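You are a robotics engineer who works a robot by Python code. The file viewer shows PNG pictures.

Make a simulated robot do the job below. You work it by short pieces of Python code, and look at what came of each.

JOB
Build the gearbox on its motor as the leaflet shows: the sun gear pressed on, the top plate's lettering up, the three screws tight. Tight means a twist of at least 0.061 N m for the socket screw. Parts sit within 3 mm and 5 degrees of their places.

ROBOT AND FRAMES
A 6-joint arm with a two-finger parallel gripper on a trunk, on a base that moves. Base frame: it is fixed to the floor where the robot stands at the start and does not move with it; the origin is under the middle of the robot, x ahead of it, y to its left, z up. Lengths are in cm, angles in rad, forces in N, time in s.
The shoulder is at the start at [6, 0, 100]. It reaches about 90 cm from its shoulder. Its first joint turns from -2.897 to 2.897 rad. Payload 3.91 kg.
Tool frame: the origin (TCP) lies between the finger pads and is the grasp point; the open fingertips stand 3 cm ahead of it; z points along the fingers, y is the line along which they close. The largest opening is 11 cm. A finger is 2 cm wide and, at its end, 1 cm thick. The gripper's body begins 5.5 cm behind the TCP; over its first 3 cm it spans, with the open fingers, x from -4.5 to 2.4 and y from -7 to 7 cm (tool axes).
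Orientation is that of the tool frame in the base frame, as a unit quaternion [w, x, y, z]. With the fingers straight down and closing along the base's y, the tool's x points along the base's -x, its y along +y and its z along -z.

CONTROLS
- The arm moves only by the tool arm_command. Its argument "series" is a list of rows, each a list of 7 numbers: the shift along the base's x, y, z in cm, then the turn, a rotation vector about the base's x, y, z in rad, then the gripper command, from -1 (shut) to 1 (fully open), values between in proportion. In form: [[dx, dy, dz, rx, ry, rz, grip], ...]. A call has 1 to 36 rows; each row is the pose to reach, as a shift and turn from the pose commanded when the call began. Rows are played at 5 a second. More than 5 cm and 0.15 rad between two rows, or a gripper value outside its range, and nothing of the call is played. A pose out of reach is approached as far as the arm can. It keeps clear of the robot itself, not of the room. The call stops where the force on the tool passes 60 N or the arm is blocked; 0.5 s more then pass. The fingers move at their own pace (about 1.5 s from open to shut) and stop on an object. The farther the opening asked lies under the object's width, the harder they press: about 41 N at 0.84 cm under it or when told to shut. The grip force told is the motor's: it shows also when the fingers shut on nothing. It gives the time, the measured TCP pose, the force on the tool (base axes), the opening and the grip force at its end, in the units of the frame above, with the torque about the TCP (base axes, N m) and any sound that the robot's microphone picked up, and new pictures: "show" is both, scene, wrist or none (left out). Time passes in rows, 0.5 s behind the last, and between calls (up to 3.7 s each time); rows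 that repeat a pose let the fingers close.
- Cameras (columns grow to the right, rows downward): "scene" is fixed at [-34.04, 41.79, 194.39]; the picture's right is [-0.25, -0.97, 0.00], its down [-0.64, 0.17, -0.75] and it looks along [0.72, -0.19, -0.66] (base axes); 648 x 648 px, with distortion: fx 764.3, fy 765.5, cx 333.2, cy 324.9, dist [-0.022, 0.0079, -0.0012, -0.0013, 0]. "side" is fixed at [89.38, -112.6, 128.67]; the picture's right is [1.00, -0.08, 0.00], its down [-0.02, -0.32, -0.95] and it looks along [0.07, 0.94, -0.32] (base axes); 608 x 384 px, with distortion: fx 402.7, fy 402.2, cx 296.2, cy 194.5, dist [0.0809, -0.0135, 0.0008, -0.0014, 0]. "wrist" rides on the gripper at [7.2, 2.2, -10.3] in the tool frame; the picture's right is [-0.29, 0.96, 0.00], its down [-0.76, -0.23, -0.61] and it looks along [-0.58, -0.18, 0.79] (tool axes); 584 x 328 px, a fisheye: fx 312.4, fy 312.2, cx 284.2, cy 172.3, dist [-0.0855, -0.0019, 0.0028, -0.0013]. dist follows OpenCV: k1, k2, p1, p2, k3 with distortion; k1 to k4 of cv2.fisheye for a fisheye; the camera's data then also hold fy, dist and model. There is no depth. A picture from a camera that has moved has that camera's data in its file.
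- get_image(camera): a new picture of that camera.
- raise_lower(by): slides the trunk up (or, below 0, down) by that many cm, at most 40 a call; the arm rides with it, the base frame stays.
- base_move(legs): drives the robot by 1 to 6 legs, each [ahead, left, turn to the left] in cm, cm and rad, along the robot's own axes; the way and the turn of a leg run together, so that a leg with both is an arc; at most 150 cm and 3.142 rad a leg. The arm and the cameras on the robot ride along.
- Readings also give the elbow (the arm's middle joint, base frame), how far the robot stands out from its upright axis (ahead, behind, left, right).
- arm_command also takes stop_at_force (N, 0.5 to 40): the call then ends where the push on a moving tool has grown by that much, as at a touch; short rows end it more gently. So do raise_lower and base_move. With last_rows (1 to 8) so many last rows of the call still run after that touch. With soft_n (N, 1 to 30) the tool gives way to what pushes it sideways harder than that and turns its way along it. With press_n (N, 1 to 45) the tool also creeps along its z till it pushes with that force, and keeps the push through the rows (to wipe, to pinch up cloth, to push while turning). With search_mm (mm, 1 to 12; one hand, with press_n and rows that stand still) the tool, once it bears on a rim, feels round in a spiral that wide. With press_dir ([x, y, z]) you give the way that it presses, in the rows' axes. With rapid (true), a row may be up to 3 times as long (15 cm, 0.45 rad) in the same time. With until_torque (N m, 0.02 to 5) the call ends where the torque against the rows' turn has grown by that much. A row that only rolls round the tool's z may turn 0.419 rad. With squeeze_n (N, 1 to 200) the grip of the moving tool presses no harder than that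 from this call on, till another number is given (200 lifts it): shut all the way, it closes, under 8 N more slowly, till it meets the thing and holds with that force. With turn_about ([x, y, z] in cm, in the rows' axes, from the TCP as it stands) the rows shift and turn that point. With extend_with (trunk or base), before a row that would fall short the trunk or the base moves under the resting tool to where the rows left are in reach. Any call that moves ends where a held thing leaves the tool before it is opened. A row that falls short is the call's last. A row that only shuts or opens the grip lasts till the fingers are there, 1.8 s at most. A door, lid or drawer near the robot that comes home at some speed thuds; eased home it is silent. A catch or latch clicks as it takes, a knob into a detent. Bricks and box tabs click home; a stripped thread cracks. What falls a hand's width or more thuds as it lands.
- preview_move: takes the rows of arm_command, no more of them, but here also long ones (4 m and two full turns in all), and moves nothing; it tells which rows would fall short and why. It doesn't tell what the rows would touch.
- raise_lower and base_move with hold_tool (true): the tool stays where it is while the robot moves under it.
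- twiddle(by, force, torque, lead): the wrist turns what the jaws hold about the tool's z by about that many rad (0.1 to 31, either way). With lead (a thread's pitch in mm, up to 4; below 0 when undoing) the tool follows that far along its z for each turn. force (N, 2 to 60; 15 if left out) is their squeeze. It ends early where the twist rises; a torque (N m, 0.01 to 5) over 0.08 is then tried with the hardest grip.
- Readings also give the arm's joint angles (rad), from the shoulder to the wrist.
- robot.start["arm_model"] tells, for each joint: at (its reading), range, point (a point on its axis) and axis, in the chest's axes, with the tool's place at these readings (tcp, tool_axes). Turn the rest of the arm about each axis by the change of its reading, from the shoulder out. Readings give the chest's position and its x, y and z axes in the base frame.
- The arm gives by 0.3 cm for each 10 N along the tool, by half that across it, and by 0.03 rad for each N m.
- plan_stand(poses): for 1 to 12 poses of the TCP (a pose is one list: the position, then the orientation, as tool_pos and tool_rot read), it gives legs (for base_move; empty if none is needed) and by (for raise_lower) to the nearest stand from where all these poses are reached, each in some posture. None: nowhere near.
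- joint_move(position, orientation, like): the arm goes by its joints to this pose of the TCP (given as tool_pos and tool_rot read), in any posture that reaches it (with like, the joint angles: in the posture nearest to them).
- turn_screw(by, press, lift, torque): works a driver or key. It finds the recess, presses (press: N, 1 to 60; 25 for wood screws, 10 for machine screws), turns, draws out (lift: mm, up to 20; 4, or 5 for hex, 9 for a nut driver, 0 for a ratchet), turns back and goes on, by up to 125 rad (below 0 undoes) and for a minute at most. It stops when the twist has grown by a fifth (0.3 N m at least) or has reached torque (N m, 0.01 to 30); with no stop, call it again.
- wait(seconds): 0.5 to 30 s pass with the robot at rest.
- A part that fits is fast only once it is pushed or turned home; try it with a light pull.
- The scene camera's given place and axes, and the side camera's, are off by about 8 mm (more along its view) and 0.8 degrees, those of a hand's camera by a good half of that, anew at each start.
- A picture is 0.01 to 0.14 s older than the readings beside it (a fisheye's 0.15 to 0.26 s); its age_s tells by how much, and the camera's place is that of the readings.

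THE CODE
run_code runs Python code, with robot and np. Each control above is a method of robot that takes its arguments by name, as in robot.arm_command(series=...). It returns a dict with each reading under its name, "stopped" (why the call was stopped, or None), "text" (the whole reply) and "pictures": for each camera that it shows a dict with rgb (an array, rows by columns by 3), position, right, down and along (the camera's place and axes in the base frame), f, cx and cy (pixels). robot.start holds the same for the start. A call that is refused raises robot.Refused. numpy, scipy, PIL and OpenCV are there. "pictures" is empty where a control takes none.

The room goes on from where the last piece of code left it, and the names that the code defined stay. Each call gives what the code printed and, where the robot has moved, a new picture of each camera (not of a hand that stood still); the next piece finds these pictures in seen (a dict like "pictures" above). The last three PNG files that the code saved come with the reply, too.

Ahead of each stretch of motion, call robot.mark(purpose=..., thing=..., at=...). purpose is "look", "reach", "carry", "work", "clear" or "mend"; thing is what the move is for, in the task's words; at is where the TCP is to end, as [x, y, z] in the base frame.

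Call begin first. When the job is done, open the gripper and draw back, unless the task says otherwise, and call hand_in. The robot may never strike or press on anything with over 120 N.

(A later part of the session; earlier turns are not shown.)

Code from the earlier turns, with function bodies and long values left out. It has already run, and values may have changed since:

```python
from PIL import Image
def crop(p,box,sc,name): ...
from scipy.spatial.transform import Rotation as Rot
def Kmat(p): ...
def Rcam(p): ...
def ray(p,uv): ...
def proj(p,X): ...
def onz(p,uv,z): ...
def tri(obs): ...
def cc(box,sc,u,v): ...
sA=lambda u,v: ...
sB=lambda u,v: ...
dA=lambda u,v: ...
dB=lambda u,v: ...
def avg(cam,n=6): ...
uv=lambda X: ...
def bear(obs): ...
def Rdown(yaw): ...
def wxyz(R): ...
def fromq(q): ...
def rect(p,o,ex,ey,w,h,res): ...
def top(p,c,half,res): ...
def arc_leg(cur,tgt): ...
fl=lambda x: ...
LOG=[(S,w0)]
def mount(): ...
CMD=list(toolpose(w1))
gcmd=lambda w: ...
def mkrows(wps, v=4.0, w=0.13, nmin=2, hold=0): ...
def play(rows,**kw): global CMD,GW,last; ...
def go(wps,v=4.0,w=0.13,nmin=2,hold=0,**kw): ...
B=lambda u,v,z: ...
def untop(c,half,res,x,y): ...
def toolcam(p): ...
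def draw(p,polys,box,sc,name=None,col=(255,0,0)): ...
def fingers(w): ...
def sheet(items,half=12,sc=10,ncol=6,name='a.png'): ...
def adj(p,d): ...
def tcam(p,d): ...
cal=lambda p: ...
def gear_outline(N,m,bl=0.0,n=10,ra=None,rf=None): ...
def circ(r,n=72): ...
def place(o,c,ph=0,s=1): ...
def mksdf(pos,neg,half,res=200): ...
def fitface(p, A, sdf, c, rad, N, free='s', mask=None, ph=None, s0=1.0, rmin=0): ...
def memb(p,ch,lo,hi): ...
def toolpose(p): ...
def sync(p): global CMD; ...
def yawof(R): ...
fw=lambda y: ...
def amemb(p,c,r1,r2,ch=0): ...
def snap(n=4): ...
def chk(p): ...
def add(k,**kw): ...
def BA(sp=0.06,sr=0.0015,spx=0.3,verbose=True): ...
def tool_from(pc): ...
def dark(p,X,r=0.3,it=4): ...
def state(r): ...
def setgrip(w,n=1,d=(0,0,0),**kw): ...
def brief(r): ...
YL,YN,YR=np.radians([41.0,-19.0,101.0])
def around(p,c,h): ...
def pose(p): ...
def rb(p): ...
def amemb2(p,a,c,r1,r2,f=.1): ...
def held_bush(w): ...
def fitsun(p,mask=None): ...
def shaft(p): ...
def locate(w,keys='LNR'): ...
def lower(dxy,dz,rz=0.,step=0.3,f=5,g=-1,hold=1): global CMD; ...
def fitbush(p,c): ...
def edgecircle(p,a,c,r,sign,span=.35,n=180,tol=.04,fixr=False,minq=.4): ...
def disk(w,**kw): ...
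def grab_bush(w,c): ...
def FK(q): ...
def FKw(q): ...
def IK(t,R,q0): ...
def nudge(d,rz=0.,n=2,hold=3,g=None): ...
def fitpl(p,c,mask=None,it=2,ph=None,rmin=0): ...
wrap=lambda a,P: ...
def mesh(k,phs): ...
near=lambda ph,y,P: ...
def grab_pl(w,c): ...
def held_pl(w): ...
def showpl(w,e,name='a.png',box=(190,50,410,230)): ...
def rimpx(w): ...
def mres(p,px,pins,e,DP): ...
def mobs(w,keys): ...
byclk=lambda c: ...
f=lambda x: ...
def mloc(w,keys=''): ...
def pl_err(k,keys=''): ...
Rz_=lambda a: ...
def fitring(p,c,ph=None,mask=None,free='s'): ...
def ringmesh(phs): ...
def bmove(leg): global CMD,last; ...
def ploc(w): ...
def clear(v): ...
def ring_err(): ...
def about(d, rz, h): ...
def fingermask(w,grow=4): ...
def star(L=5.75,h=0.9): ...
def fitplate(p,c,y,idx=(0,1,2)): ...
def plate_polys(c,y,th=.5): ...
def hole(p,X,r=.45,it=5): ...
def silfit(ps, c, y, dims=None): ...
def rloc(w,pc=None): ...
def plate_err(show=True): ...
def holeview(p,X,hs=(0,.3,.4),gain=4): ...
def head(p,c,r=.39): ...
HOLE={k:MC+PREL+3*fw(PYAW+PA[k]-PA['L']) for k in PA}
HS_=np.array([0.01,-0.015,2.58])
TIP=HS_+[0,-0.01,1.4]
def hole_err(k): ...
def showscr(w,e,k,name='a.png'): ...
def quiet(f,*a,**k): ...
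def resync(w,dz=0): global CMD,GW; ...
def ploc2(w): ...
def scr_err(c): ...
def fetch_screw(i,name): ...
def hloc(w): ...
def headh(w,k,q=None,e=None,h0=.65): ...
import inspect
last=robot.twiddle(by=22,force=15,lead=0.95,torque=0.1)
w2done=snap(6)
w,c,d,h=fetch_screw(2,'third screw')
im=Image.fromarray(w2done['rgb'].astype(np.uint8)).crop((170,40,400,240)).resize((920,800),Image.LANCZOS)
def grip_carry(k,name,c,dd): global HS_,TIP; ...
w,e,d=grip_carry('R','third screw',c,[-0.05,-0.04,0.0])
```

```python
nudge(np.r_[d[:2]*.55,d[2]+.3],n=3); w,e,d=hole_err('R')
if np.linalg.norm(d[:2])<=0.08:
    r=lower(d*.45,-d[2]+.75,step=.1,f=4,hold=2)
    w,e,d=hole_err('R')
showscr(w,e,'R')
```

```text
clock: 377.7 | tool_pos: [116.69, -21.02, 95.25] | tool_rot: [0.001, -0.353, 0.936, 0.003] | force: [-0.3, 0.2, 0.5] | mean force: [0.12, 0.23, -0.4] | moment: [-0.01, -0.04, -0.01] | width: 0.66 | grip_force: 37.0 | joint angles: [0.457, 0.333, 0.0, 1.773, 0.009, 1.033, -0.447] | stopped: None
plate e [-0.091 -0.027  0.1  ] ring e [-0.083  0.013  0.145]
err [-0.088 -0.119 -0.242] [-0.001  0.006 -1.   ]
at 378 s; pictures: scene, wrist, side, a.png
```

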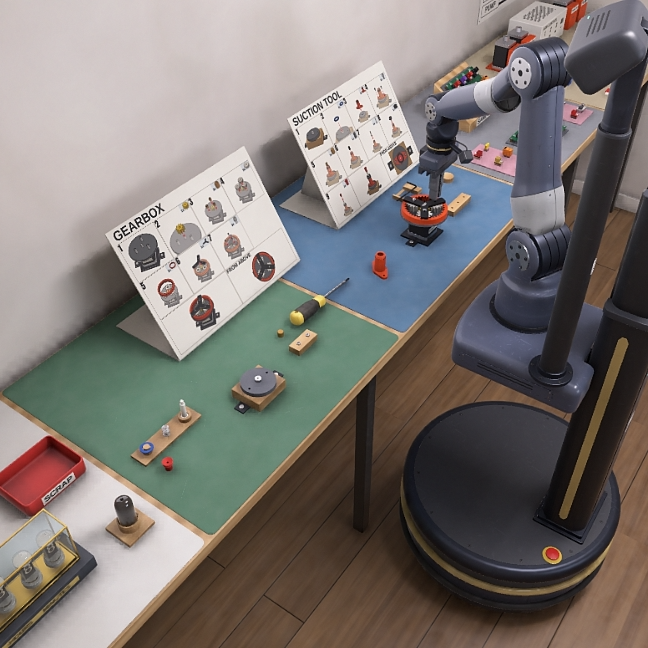

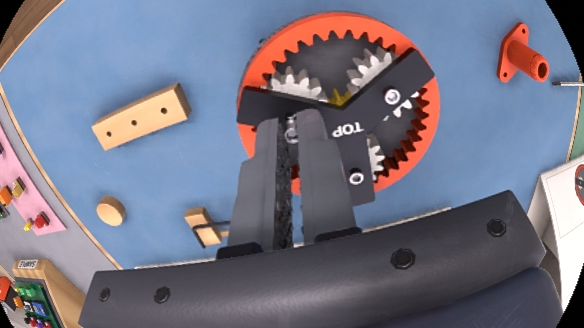

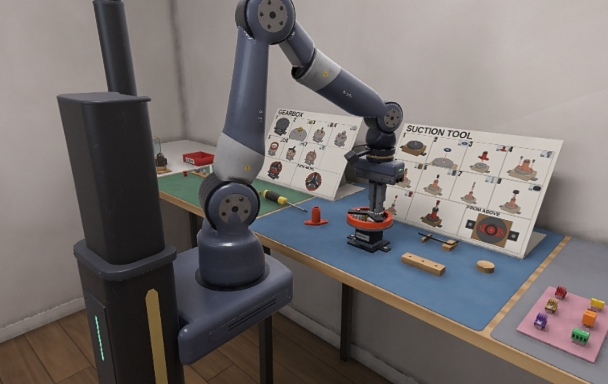

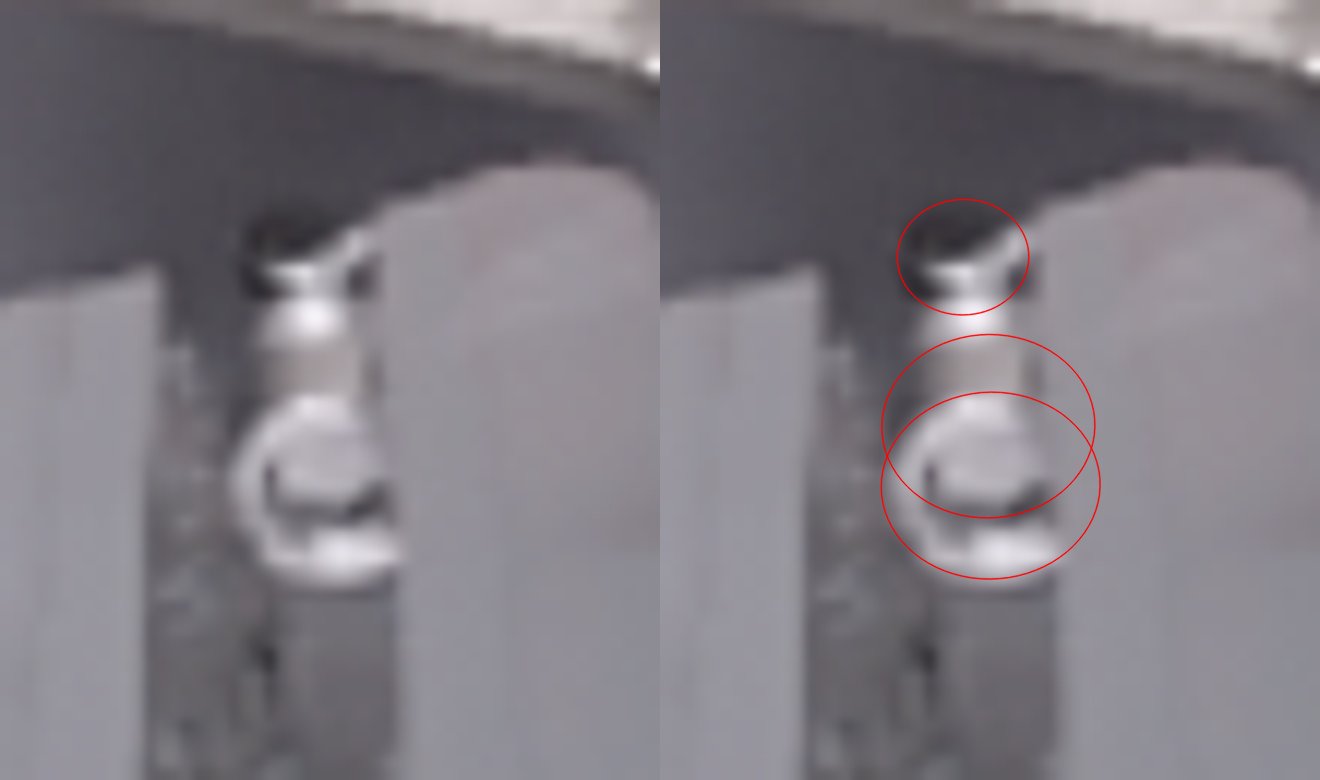

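```python
nudge(np.r_[d[:2]*.6,-0.08],n=2); w,e,d=hole_err('R')
if np.linalg.norm(d[:2])<=0.08:
    r=lower(d*.45,-d[2]+.75,step=.1,f=4,hold=2)
    w,e,d=hole_err('R')
showscr(w,e,'R')
```

```text
clock: 378.8 | tool_pos: [116.54, -21.15, 95.05] | tool_rot: [0.001, -0.353, 0.936, 0.003] | force: [0.3, -0.2, 1.3] | mean force: [0.07, -0.18, 0.11] | moment: [0.01, 0.0, 0.04] | width: 0.66 | grip_force: 36.8 | joint angles: [0.459, 0.332, 0.0, 1.78, 0.009, 1.03, -0.45] | stopped: None
plate e [-0.053  0.014  0.07 ] ring e [-0.042  0.057  0.126]
err [ 0.054  0.017 -0.125] [-0.001  0.007 -1.   ]
clock: 380.5 | tool_pos: [116.66, -21.22, 94.78] | tool_rot: [0.001, -0.353, 0.936, 0.003] | force: [-0.2, -0.8, 0.7] | moment: [0.02, 0.02, 0.0] | width: 0.66 | grip_force: 36.4 | joint angles: [0.461, 0.337, 0.0, 1.785, 0.009, 1.019, -0.452] | stopped in row 6: the force on the tool changed by as much as was asked; the commanded pose now lies on the row's line, as far along as the tool got | stopped: stopped in row 6: the force on the tool changed by as much as was asked; the commanded pose now lies on the row's line, as far along as the tool got
plate e [-0.018  0.062  0.016] ring e [-0.016  0.086  0.111]
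err [0.046 0.119 0.19 ] [-0.001  0.007 -1.   ]
at 380 s; pictures: scene, wrist, side, a.png
```

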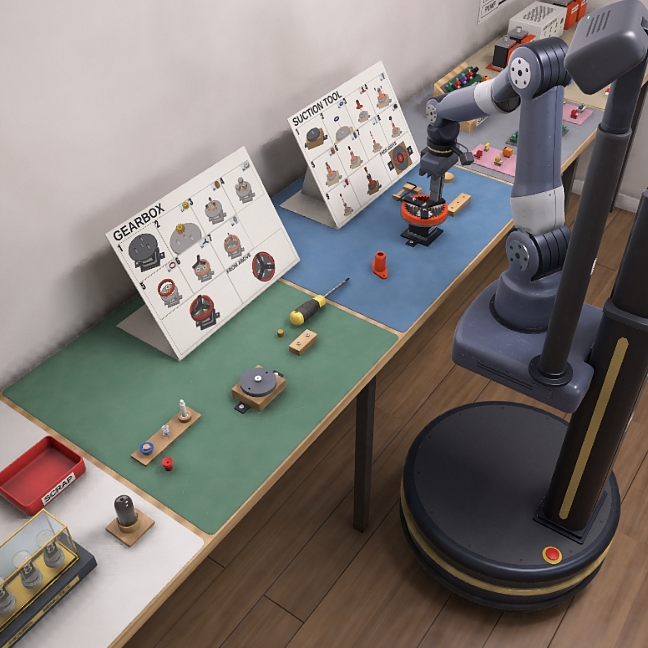

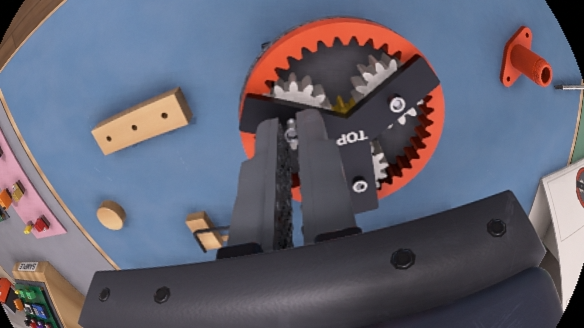

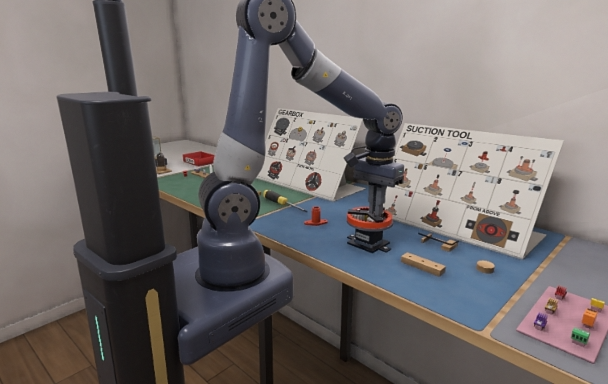

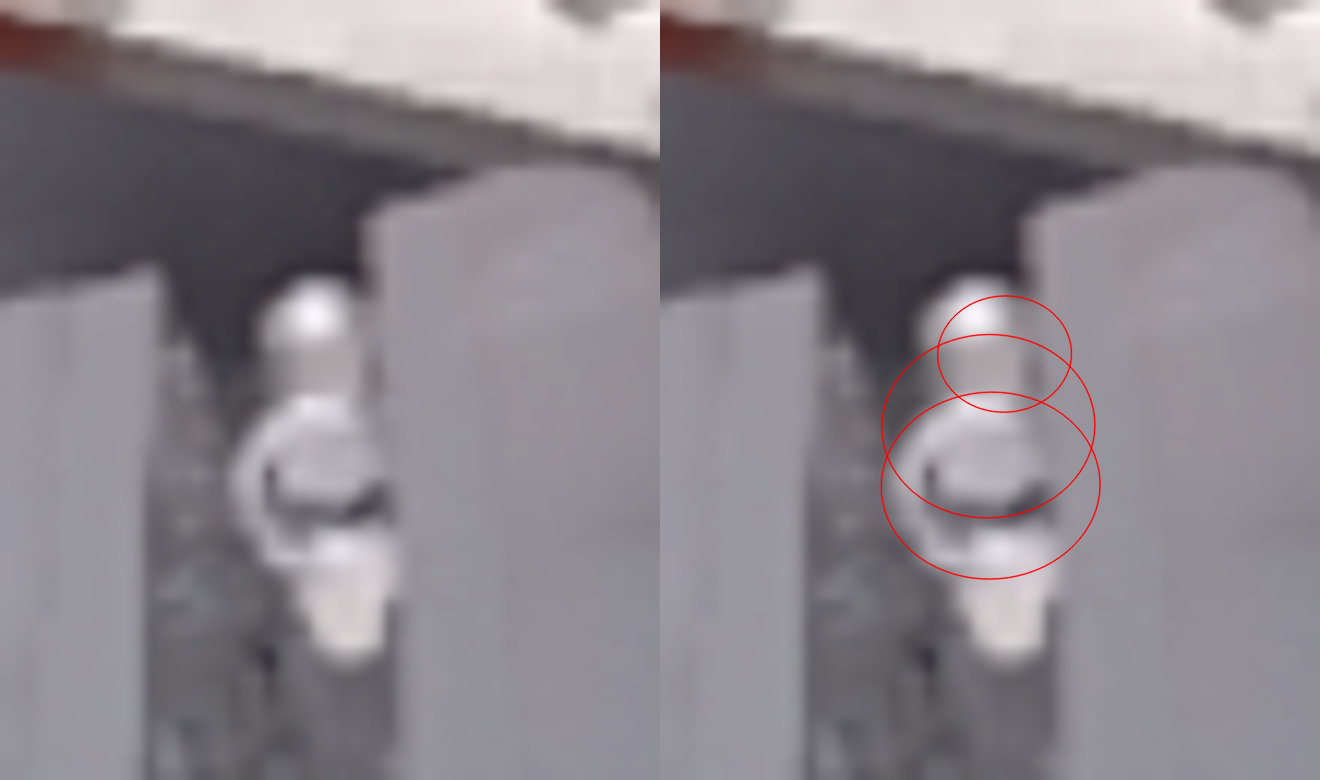

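```python
nudge(np.r_[d[:2]*.6,0.03],n=2); w,e,d=hole_err('R')
showscr(w,e,'R')
```

```text
clock: 381.5 | tool_pos: [116.63, -21.12, 94.92] | tool_rot: [0.001, -0.353, 0.936, 0.003] | force: [-0.3, 0.9, 1.6] | mean force: [-0.54, 0.25, -0.07] | moment: [0.02, 0.0, 0.01] | width: 0.66 | grip_force: 36.4 | joint angles: [0.456, 0.333, 0.0, 1.784, 0.009, 1.023, -0.447] | stopped: None
plate e [-0.034 -0.002  0.035] ring e [-0.025  0.036  0.095]
err [ 0.086 -0.089  0.071] [-0.001  0.007 -1.   ]
at 382 s; pictures: scene, wrist, side, a.png
```

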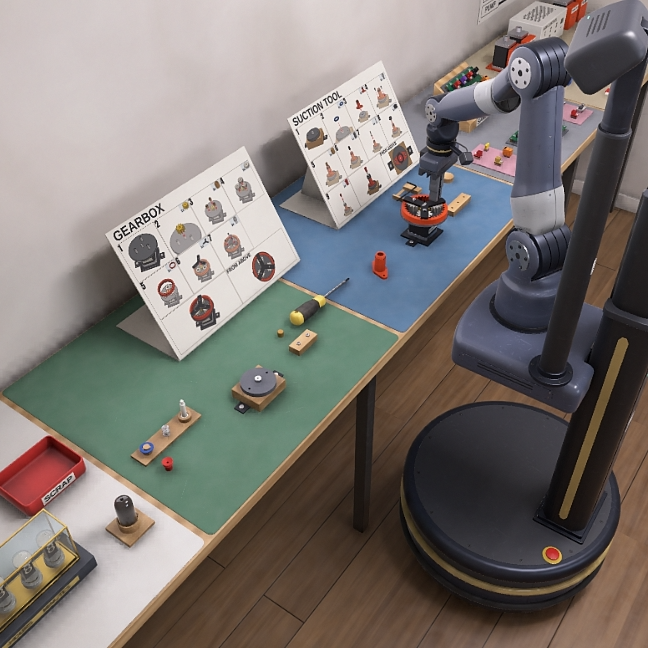

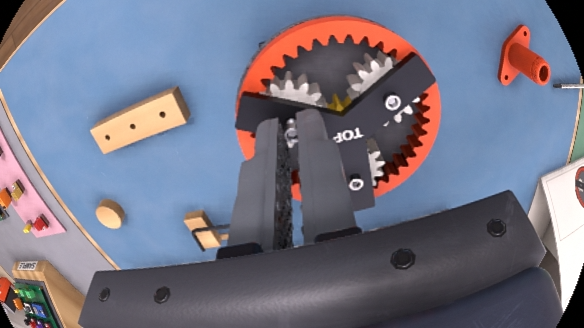

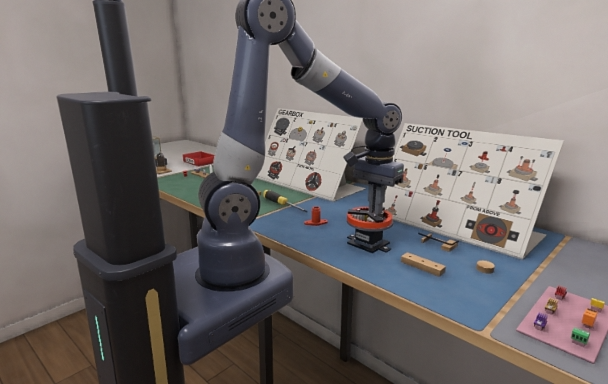

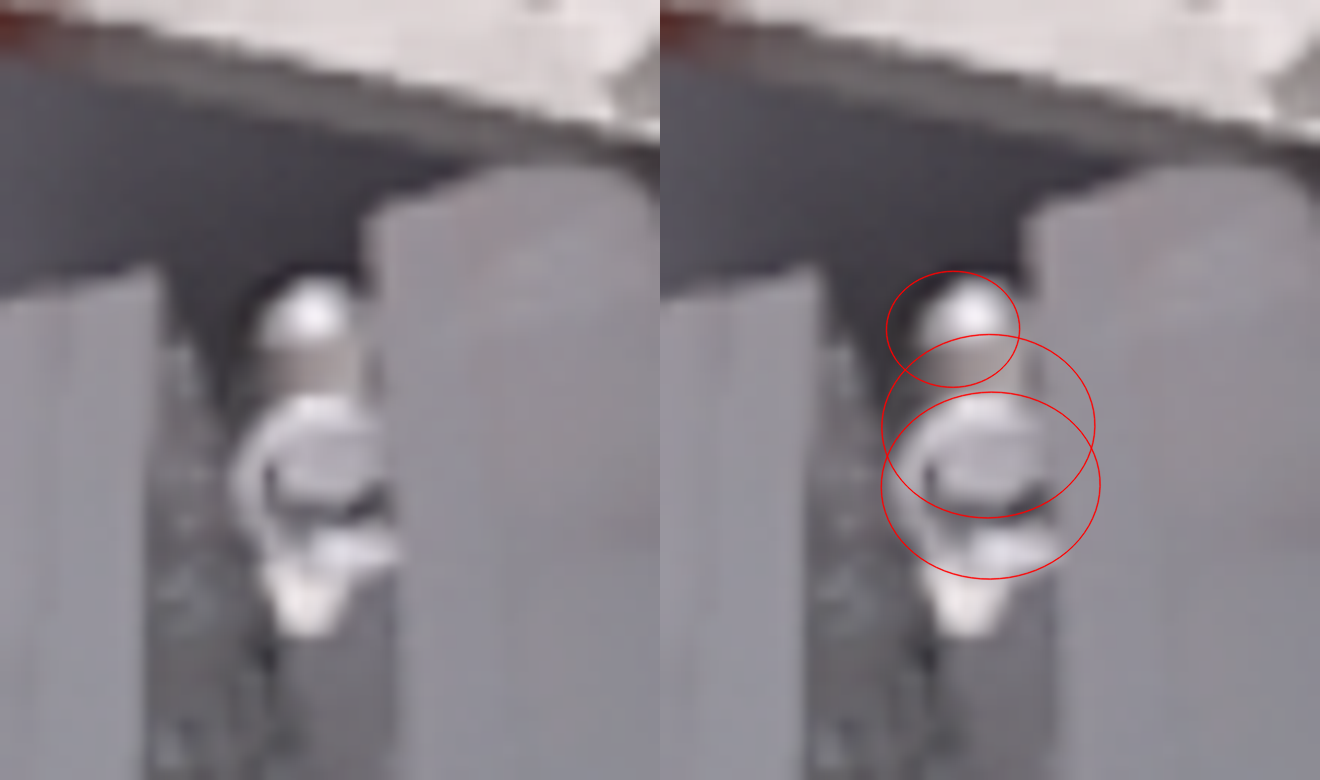

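```python
r=lower(d*.3,0.7,step=.08,f=4.5,hold=2)
w,e,d=hole_err('R');showscr(w,e,'R')
```

```text
clock: 384.2 | tool_pos: [116.71, -21.21, 94.32] | tool_rot: [0.001, -0.353, 0.936, 0.004] | force: [-0.8, 0.0, 0.8] | moment: [-0.02, 0.03, 0.0] | width: 0.66 | grip_force: 36.9 | joint angles: [0.459, 0.346, 0.0, 1.787, 0.009, 1.009, -0.45] | stopped in row 11: the force on the tool changed by as much as was asked; the commanded pose now lies on the row's line, as far along as the tool got | stopped: stopped in row 11: the force on the tool changed by as much as was asked; the commanded pose now lies on the row's line, as far along as the tool got
plate e [-0.06   0.081  0.047] ring e [-0.049  0.121  0.112]
err [-0.036  0.018  0.584] [-0.     0.008 -1.   ]
at 384 s; pictures: scene, wrist, side, a.png
```

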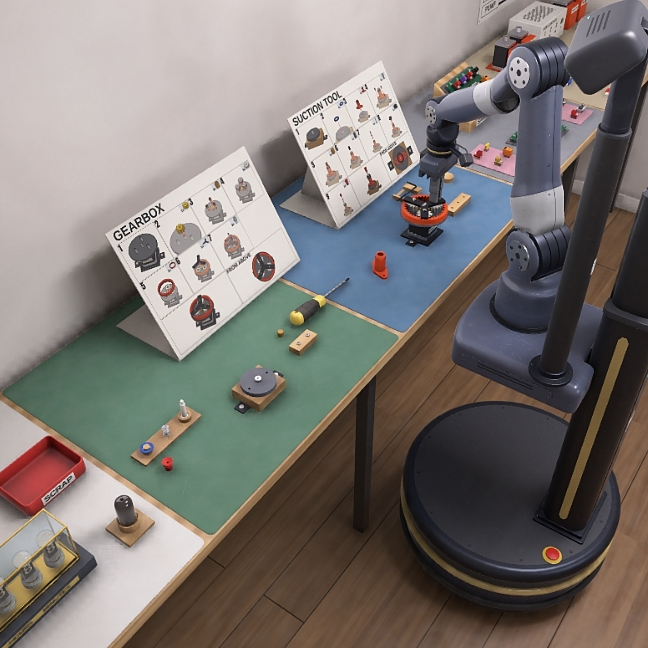

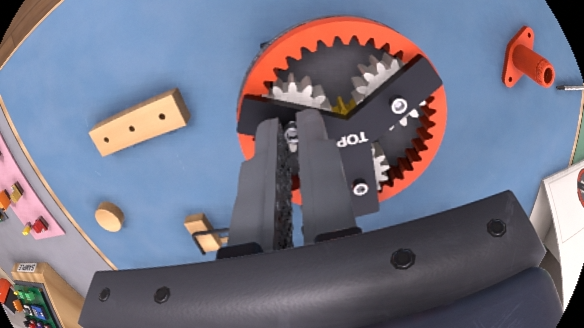

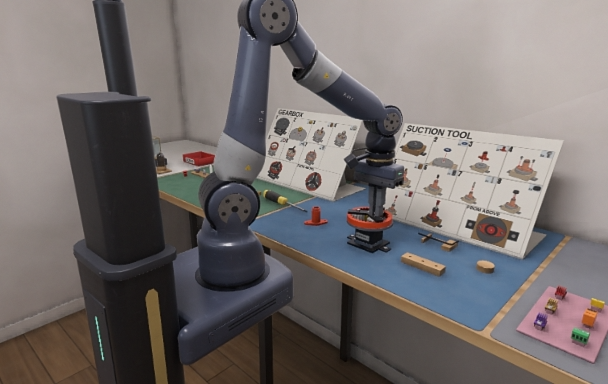

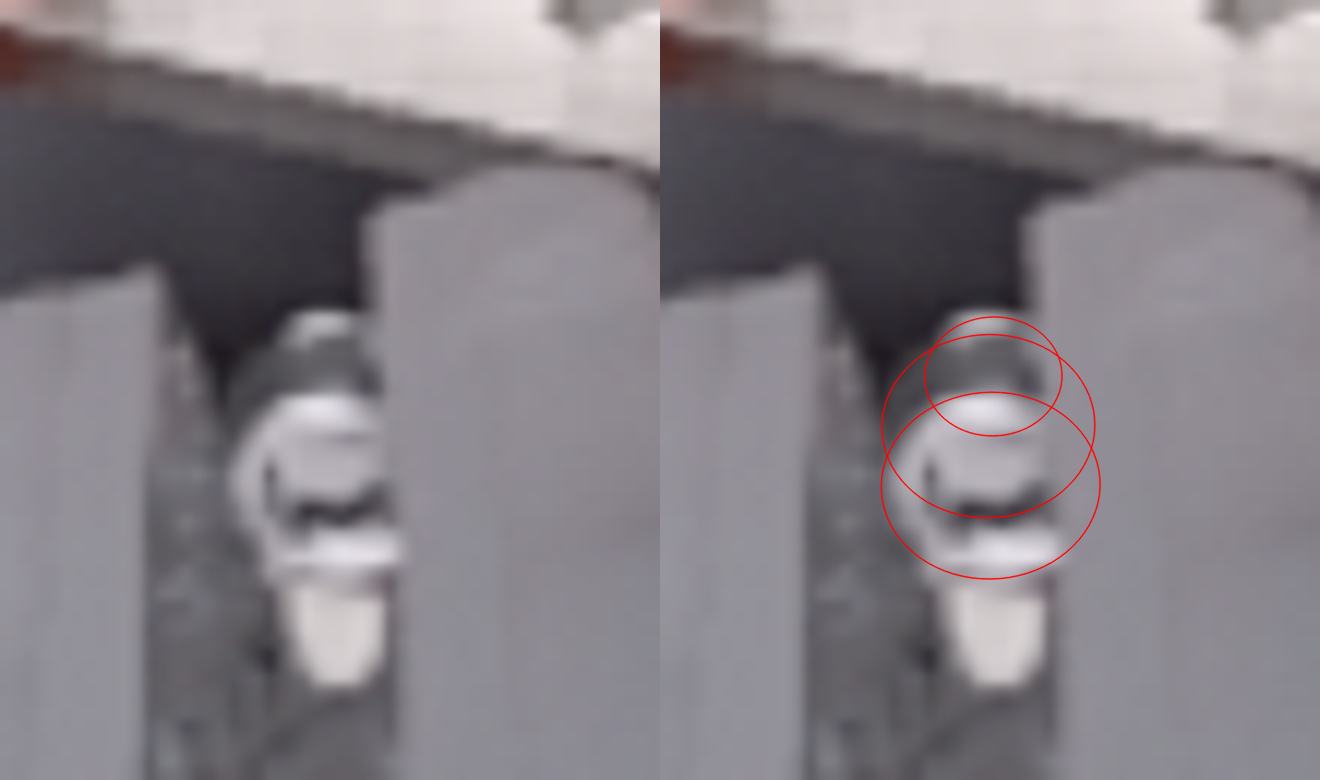

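```python
robot.mark(purpose='work',thing='third screw',at=fl(np.array(last['tool_pos'])-[0,0,.3]))
last=robot.twiddle(by=18.85,force=15,lead=0.6); brief(last)
w=snap(6); headh(w,'R',h0=.6)
```

```text
clock: 425.4 | tool_pos: [116.73, -21.21, 94.0] | tool_rot: [0.0, -0.344, 0.939, 0.001] | force: [-0.5, -0.7, 0.4] | mean force: [-0.3, -0.11, -0.68] | moment: [-0.03, 0.01, 0.01] | width: 1.35 | grip_force: 0.0 | joint angles: [0.457, 0.349, 0.0, 1.792, 0.002, 1.0, -0.428] | fingers rolled: 18.85 | strokes: 8 | stopped: None
head (array([116.796, -21.139,  91.461]), np.float64(0.393), 47, np.float64(0.016))
R head top above plate 0.667 side miss [ 0.01  -0.019] | head in tool [0.029 0.053 2.459] tips above plate 0.126
at 425 s; pictures: scene, wrist, side
```

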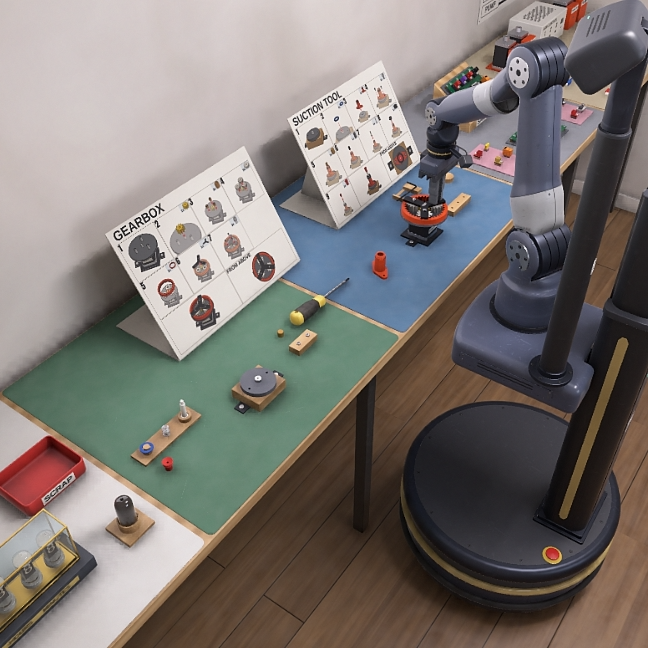

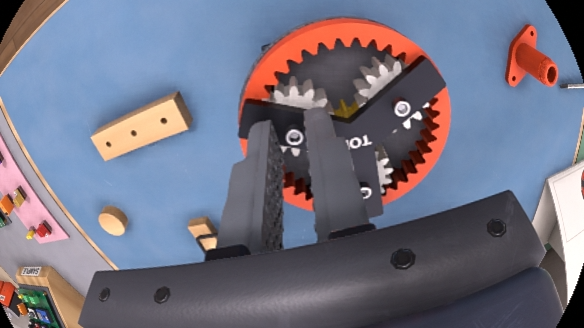

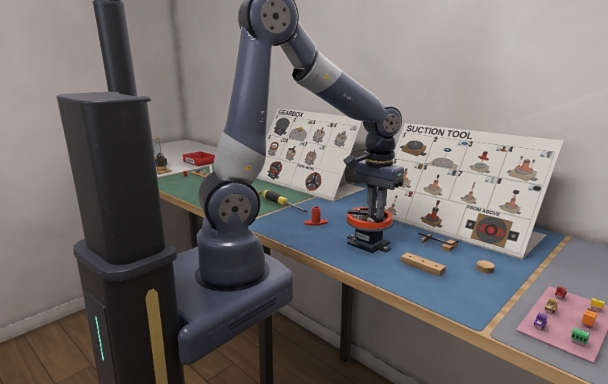

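```python
last=robot.twiddle(by=22,force=15,lead=0.1,torque=0.1); brief(last)
w=snap(6); headh(w,'R',h0=.45)
```

```text
clock: 446.9 | tool_pos: [116.72, -21.14, 93.99] | tool_rot: [0.002, -0.348, 0.937, -0.005] | force: [0.3, -0.2, -0.2] | mean force: [-0.32, -0.88, 0.7] | moment: [0.0, -0.03, 0.02] | width: 1.34 | grip_force: 0.2 | joint angles: [0.45, 0.347, 0.0, 1.799, -0.009, 0.988, -0.424] | fingers rolled: 7.278 | strokes: 5 | stopped: the twist at the wrist rose to the torque asked for | stopped: the twist at the wrist rose to the torque asked for
head (array([117.3  , -20.886,  91.473]), np.float64(0.356), 19, np.float64(0.02))
R head top above plate 1.367 side miss [ 0.007 -0.013] | head in tool [-0.016 -0.007  1.621] tips above plate -0.013
at 447 s; pictures: scene, wrist, side
```

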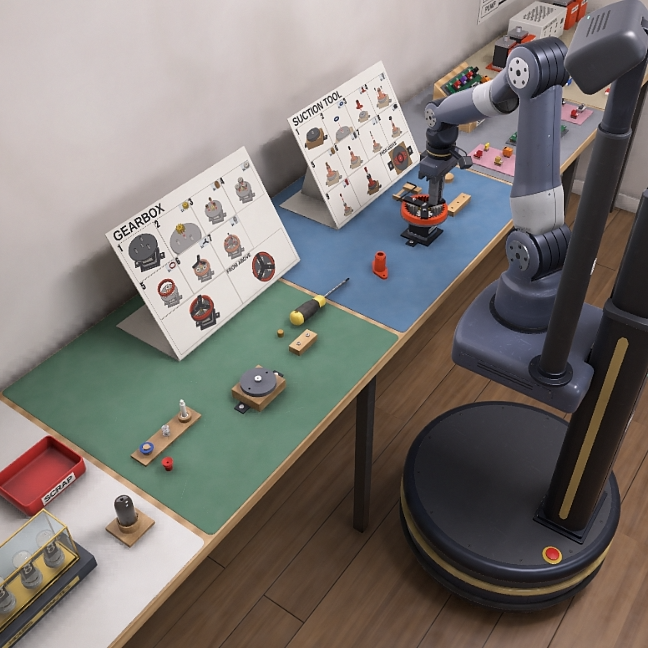

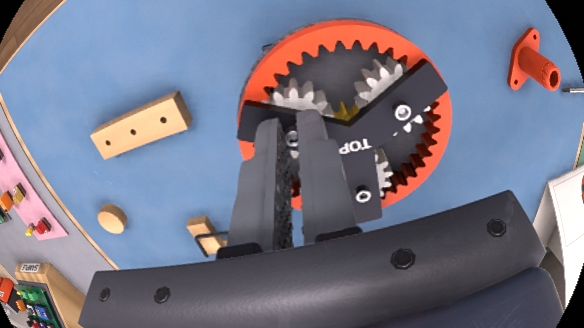

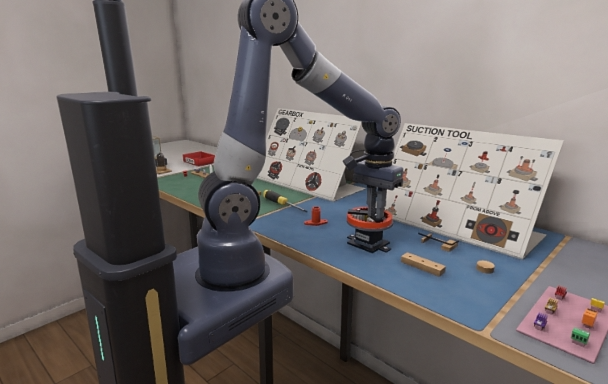

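```python
last=robot.wait(seconds=0.5); brief(last)
w=snap(8); headh(w,'R',h0=.5); headh(w,'N',h0=.45)
try: headh(w,'L',h0=.45)
except Exception as ex: print(ex)
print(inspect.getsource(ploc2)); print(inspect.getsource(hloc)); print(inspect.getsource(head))
q=(255*(w['rgb']/255.)**.6).astype(np.uint8)
Image.fromarray(q).crop((235,60,455,225)).resize((1320,990),Image.BICUBIC).save('a.png')
```

```text
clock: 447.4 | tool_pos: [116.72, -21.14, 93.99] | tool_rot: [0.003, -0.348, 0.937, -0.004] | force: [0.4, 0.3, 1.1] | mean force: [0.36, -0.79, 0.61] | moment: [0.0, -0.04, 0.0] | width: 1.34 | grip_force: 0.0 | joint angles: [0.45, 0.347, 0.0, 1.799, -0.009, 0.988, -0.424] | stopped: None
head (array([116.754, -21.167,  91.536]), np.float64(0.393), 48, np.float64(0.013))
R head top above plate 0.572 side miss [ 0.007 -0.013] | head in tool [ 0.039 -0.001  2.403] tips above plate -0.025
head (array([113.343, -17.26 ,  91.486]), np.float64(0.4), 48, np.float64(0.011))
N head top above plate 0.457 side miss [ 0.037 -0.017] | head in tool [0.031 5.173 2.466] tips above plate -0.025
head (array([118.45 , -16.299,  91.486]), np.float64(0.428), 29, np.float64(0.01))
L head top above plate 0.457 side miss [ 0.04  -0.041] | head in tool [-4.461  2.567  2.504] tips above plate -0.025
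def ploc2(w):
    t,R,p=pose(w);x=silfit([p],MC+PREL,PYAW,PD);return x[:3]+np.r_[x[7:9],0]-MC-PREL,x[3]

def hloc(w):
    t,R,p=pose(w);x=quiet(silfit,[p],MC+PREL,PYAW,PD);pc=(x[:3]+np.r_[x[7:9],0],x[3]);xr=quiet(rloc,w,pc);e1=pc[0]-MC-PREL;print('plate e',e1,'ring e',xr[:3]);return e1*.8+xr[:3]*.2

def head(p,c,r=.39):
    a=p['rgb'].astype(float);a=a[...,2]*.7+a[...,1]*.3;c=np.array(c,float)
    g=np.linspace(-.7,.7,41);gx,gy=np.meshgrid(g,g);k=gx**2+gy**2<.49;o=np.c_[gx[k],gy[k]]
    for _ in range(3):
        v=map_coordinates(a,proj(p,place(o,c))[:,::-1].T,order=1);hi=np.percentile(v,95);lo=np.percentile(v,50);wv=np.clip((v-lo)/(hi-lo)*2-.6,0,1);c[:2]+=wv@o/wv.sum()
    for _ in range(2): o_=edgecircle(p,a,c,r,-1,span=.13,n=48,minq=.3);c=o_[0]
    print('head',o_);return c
at 447 s; pictures: scene, wrist, side, a.png
```

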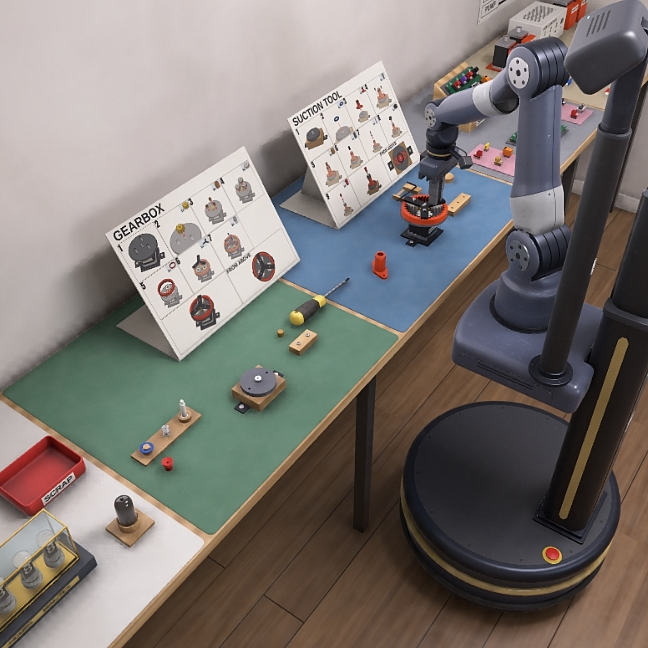

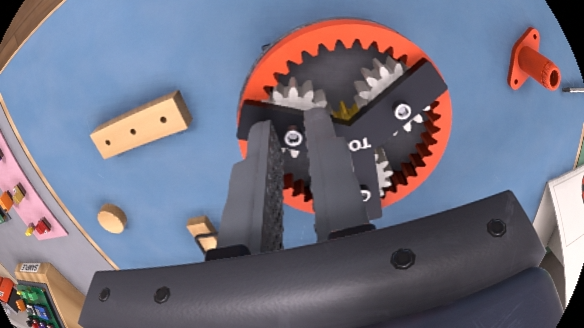

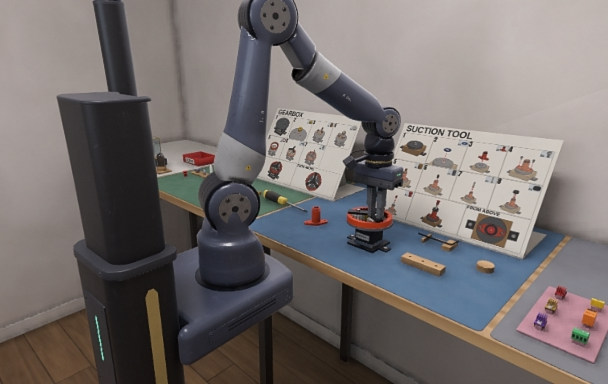

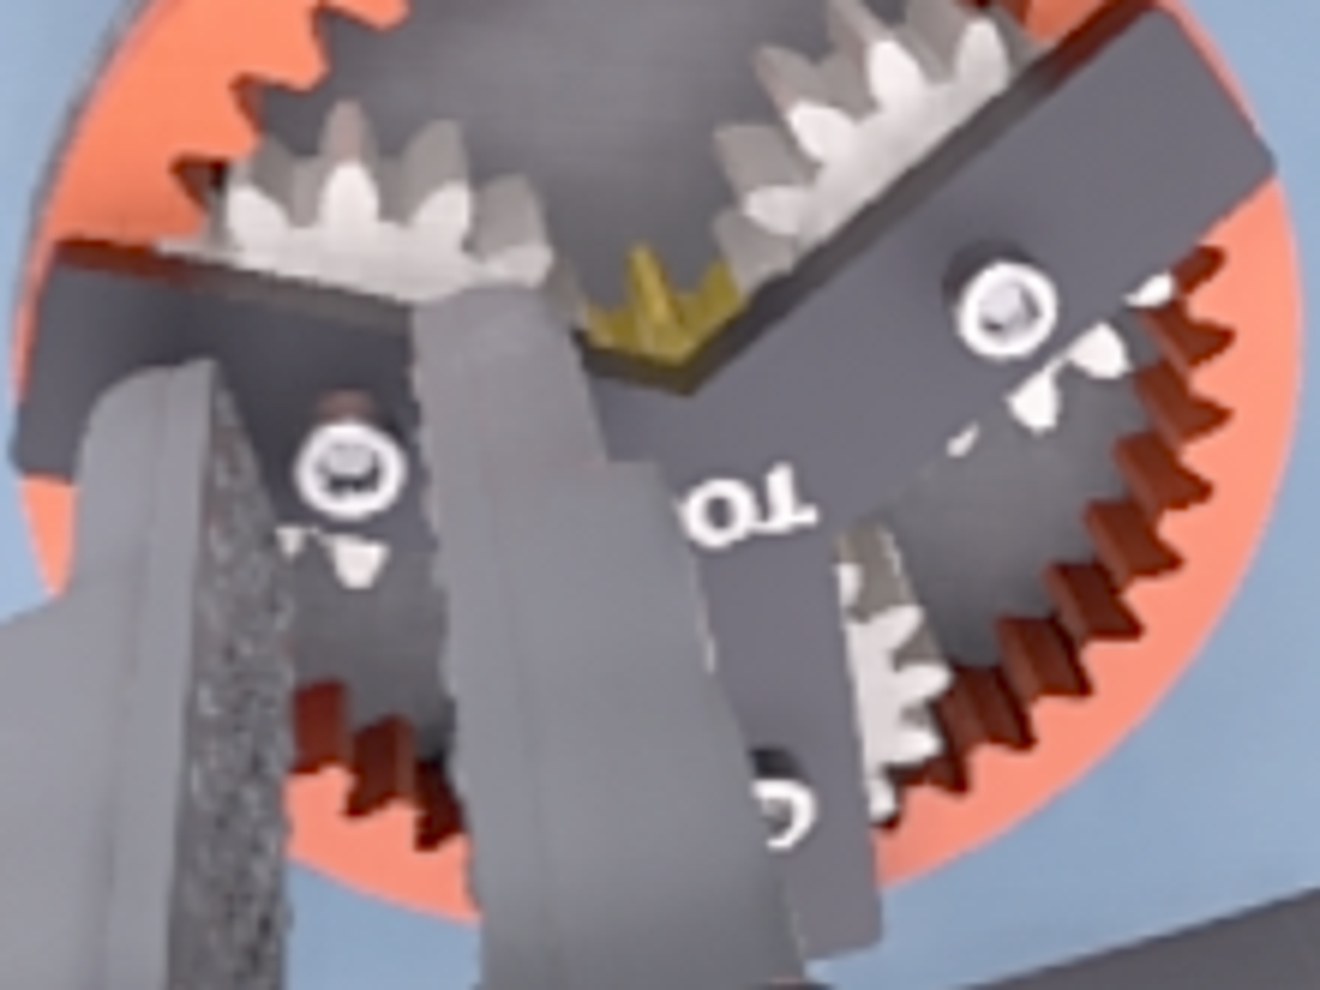

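```python
resync(w,0)
robot.mark(purpose='work',thing='third screw',at=fl(np.array(last['tool_pos'])+[0,0,.2]))
nudge([0,0,0.15],n=2,hold=3)
w=snap(8); hh,A,X=headh(w,'R',h0=.55)
t,R,p=pose(w); print(R.apply([0,0,1]), X-t)
```

```text
clock: 448.5 | tool_pos: [116.54, -21.3, 94.05] | tool_rot: [0.003, -0.348, 0.937, -0.004] | force: [0.6, 0.1, -0.1] | mean force: [-0.53, 0.25, 0.12] | moment: [-0.02, -0.03, 0.0] | width: 1.35 | grip_force: 0.0 | joint angles: [0.454, 0.344, 0.0, 1.798, -0.009, 0.993, -0.426] | stopped: None
head (array([116.654, -21.177,  91.487]), np.float64(0.392), 48, np.float64(0.011))
R head top above plate 0.563 side miss [ 0.006 -0.013] | head in tool [-0.022  0.06   2.605] tips above plate 0.169
[ 0.008 -0.006 -1.   ] [-0.     0.044 -2.606]
at 449 s; pictures: scene, wrist, side
```

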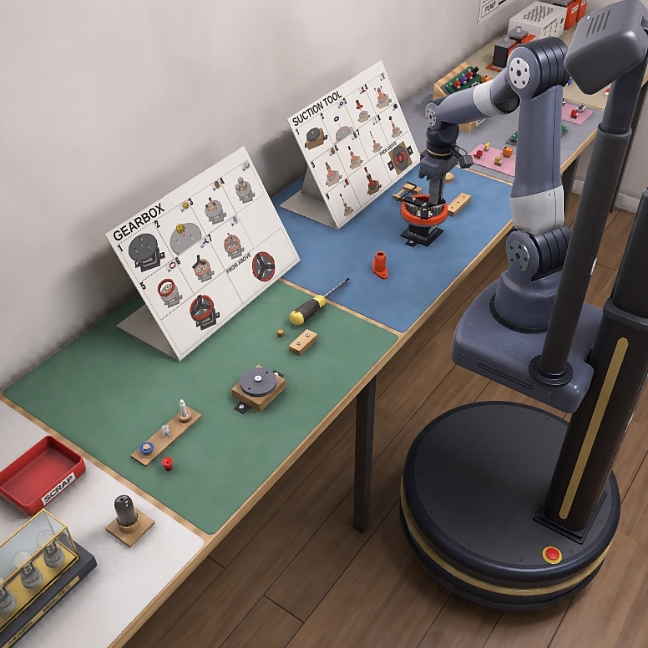

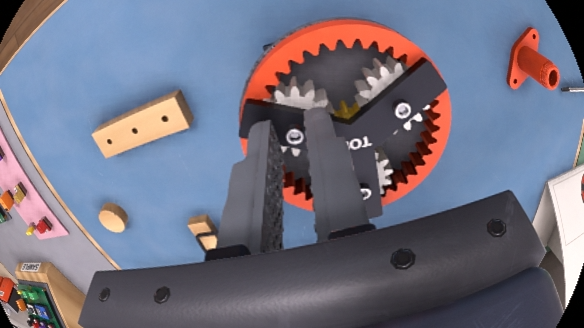

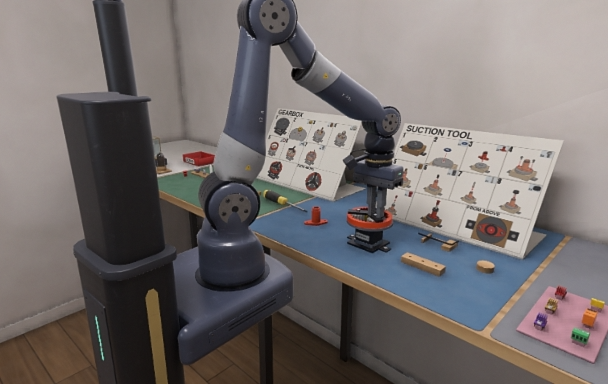

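```python
last=robot.twiddle(by=16,force=15,lead=0.1,torque=0.1); brief(last)
last=robot.wait(seconds=0.5)
w=snap(8)
for k in 'RNL':
    try: headh(w,k,h0=.45)
    except Exception as ex: print(k,ex)
q=(255*(w['rgb']/255.)**.6).astype(np.uint8)
Image.fromarray(q).crop((150,20,455,240)).resize((1220,880),Image.BICUBIC).save('a.png')
```

```text
clock: 471.2 | tool_pos: [116.74, -21.11, 94.13] | tool_rot: [0.006, 0.802, 0.598, -0.008] | force: [0.0, -0.3, 0.1] | mean force: [-0.19, -0.37, 0.43] | moment: [-0.01, 0.02, 0.0] | width: 1.33 | grip_force: 0.0 | joint angles: [0.445, 0.356, 0.0, 1.784, -0.017, 1.012, 2.161] | fingers rolled: 5.411 | strokes: 5 | stopped: the twist at the wrist rose to the torque asked for | stopped: the twist at the wrist rose to the torque asked for
head (array([116.694, -21.111,  91.373]), np.float64(0.387), 48, np.float64(0.012))
R head top above plate 0.489 side miss [ 0. -0.] | head in tool [-0.022 -0.014  2.644] tips above plate 0.133
head (array([113.321, -17.194,  91.373]), np.float64(0.392), 48, np.float64(0.012))
N head top above plate 0.438 side miss [ 0.012 -0.033] | head in tool [ 2.735 -4.379  2.64 ] tips above plate 0.133
head (array([118.404, -16.214,  91.373]), np.float64(0.399), 47, np.float64(0.011))
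L head top above plate 0.551 side miss [ 0.017 -0.022] | head in tool [5.151 0.228 2.486] tips above plate 0.133
at 472 s; pictures: scene, wrist, side, a.png
```

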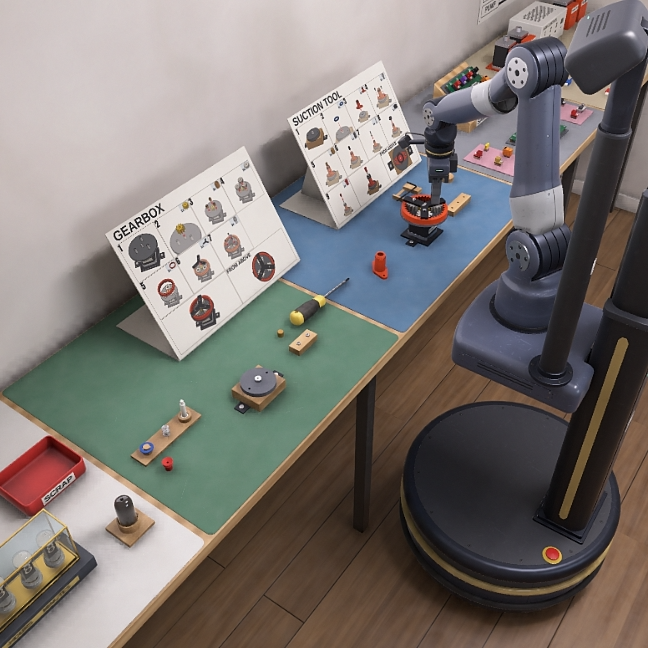

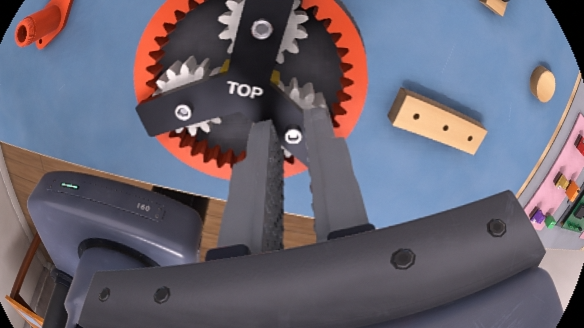

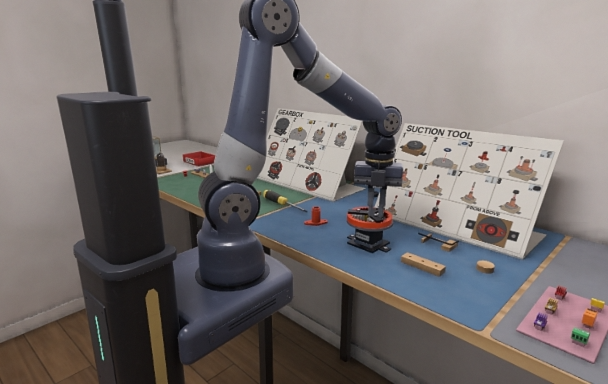

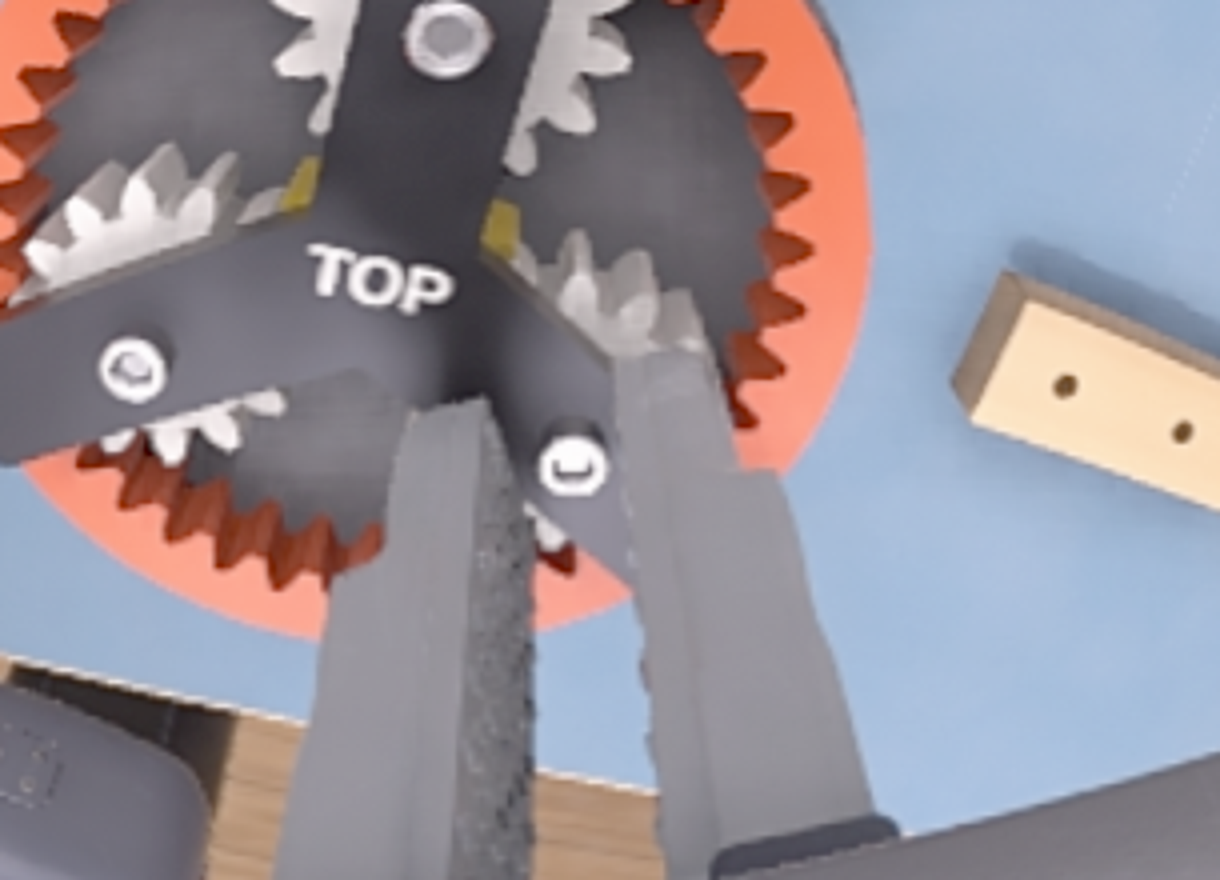

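```python
print([j['range'] for j in robot.start['arm_model']['joints']] if 'joints' in robot.start['arm_model'] else robot.start['arm_model'])
print(len(LOG))
for i in range(len(LOG)-30,len(LOG)):
    rd=LOG[i][0]; print(i,rd['clock'] if 'clock' in rd else None,rd['tool_pos'],rd['width'],round(np.degrees(yawof(pose(LOG[i][1])[1])),1) if abs(yawof(pose(LOG[i][1])[1]))<7 else round(yawof(pose(LOG[i][1])[1]),1))
```

```text
{'at': [-1.28718, 0.25045, 0.0, 1.37724, 0.0, 1.5139, 1.28648], 'range': [[-2.86234, 2.86234], [-1.46608, 2.05949], [0.0, 0.0], [0.03491, 2.6529], [-2.86234, 2.86234], [-2.00713, 2.00713], [-3.00197, 3.00197]], 'point': [[6.01, -0.1, -16.55], [6.01, -0.12, 0.02], [6.77, 2.47, 10.6], [7.72, 5.71, 36.03], [10.68, 15.86, 32.43], [17.06, 37.76, 31.16], [17.06, 37.77, 24.16]], 'axis': [[-0.0001, 0.0012, -1.0], [-0.9601, 0.2798, 0.0004], [0.0, 0.0, 0.0], [-0.9601, 0.2798, 0.0004], [0.2794, 0.9586, -0.0558], [-0.9601, 0.2798, 0.0004], [-0.0001, 0.0012, -1.0]], 'slides': [False, False, False, False, False, False, False], 'tcp': [17.06, 37.79, 10.66], 'tool_axes': [[-1.0, -0.0006, 0.0001], [-0.0006, 1.0, 0.0012], [-0.0001, 0.0012, -1.0]]}
113
83 219.3 [118.42, -16.32, 94.1] 1.39 40.7
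84 270.5 [118.41, -16.22, 94.06] 1.41 108.2
85 271.6 [118.35, -16.39, 96.55] 2.02 108.2
86 274.9 [125.46, -31.38, 88.27] 2.02 41.2
87 276.2 [125.27, -31.52, 86.79] 2.02 41.2
88 277.6 [125.47, -31.42, 86.76] 1.54 41.2
89 279.0 [125.42, -31.36, 86.82] 0.62 41.2
90 283.5 [113.18, -17.37, 96.18] 0.61 41.2
91 284.8 [113.4, -17.22, 95.27] 0.61 41.2
92 285.9 [113.22, -17.31, 95.17] 0.61 41.2
93 288.0 [113.14, -17.35, 94.67] 0.61 41.2
94 289.6 [113.19, -17.32, 94.49] 0.61 41.1
95 330.8 [113.27, -17.27, 94.14] 1.33 40.1
96 364.7 [113.38, -17.39, 94.18] 1.33 36.0
97 365.8 [113.02, -17.38, 96.81] 2.02 35.9
98 368.7 [127.22, -33.66, 88.31] 2.02 40.8
99 370.0 [127.56, -33.74, 86.9] 2.02 40.8
100 371.1 [127.55, -33.78, 86.68] 1.52 41.2
101 372.5 [127.48, -33.74, 86.64] 0.66 41.3
102 376.4 [116.65, -21.13, 95.9] 0.66 41.3
103 377.7 [116.69, -21.02, 95.25] 0.66 41.3
104 378.8 [116.54, -21.15, 95.05] 0.66 41.3
105 380.5 [116.66, -21.22, 94.78] 0.66 41.3
106 381.5 [116.63, -21.12, 94.92] 0.66 41.4
107 384.2 [116.71, -21.21, 94.32] 0.66 41.3
108 425.4 [116.73, -21.21, 94.0] 1.35 40.3
109 446.9 [116.72, -21.14, 93.99] 1.34 40.8
110 447.4 [116.72, -21.14, 93.99] 1.34 40.8
111 448.5 [116.54, -21.3, 94.05] 1.35 40.8
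112 471.7 [116.73, -21.13, 94.13] 1.33 -106.7
at 472 s; pictures: none, as the robot has not moved
```

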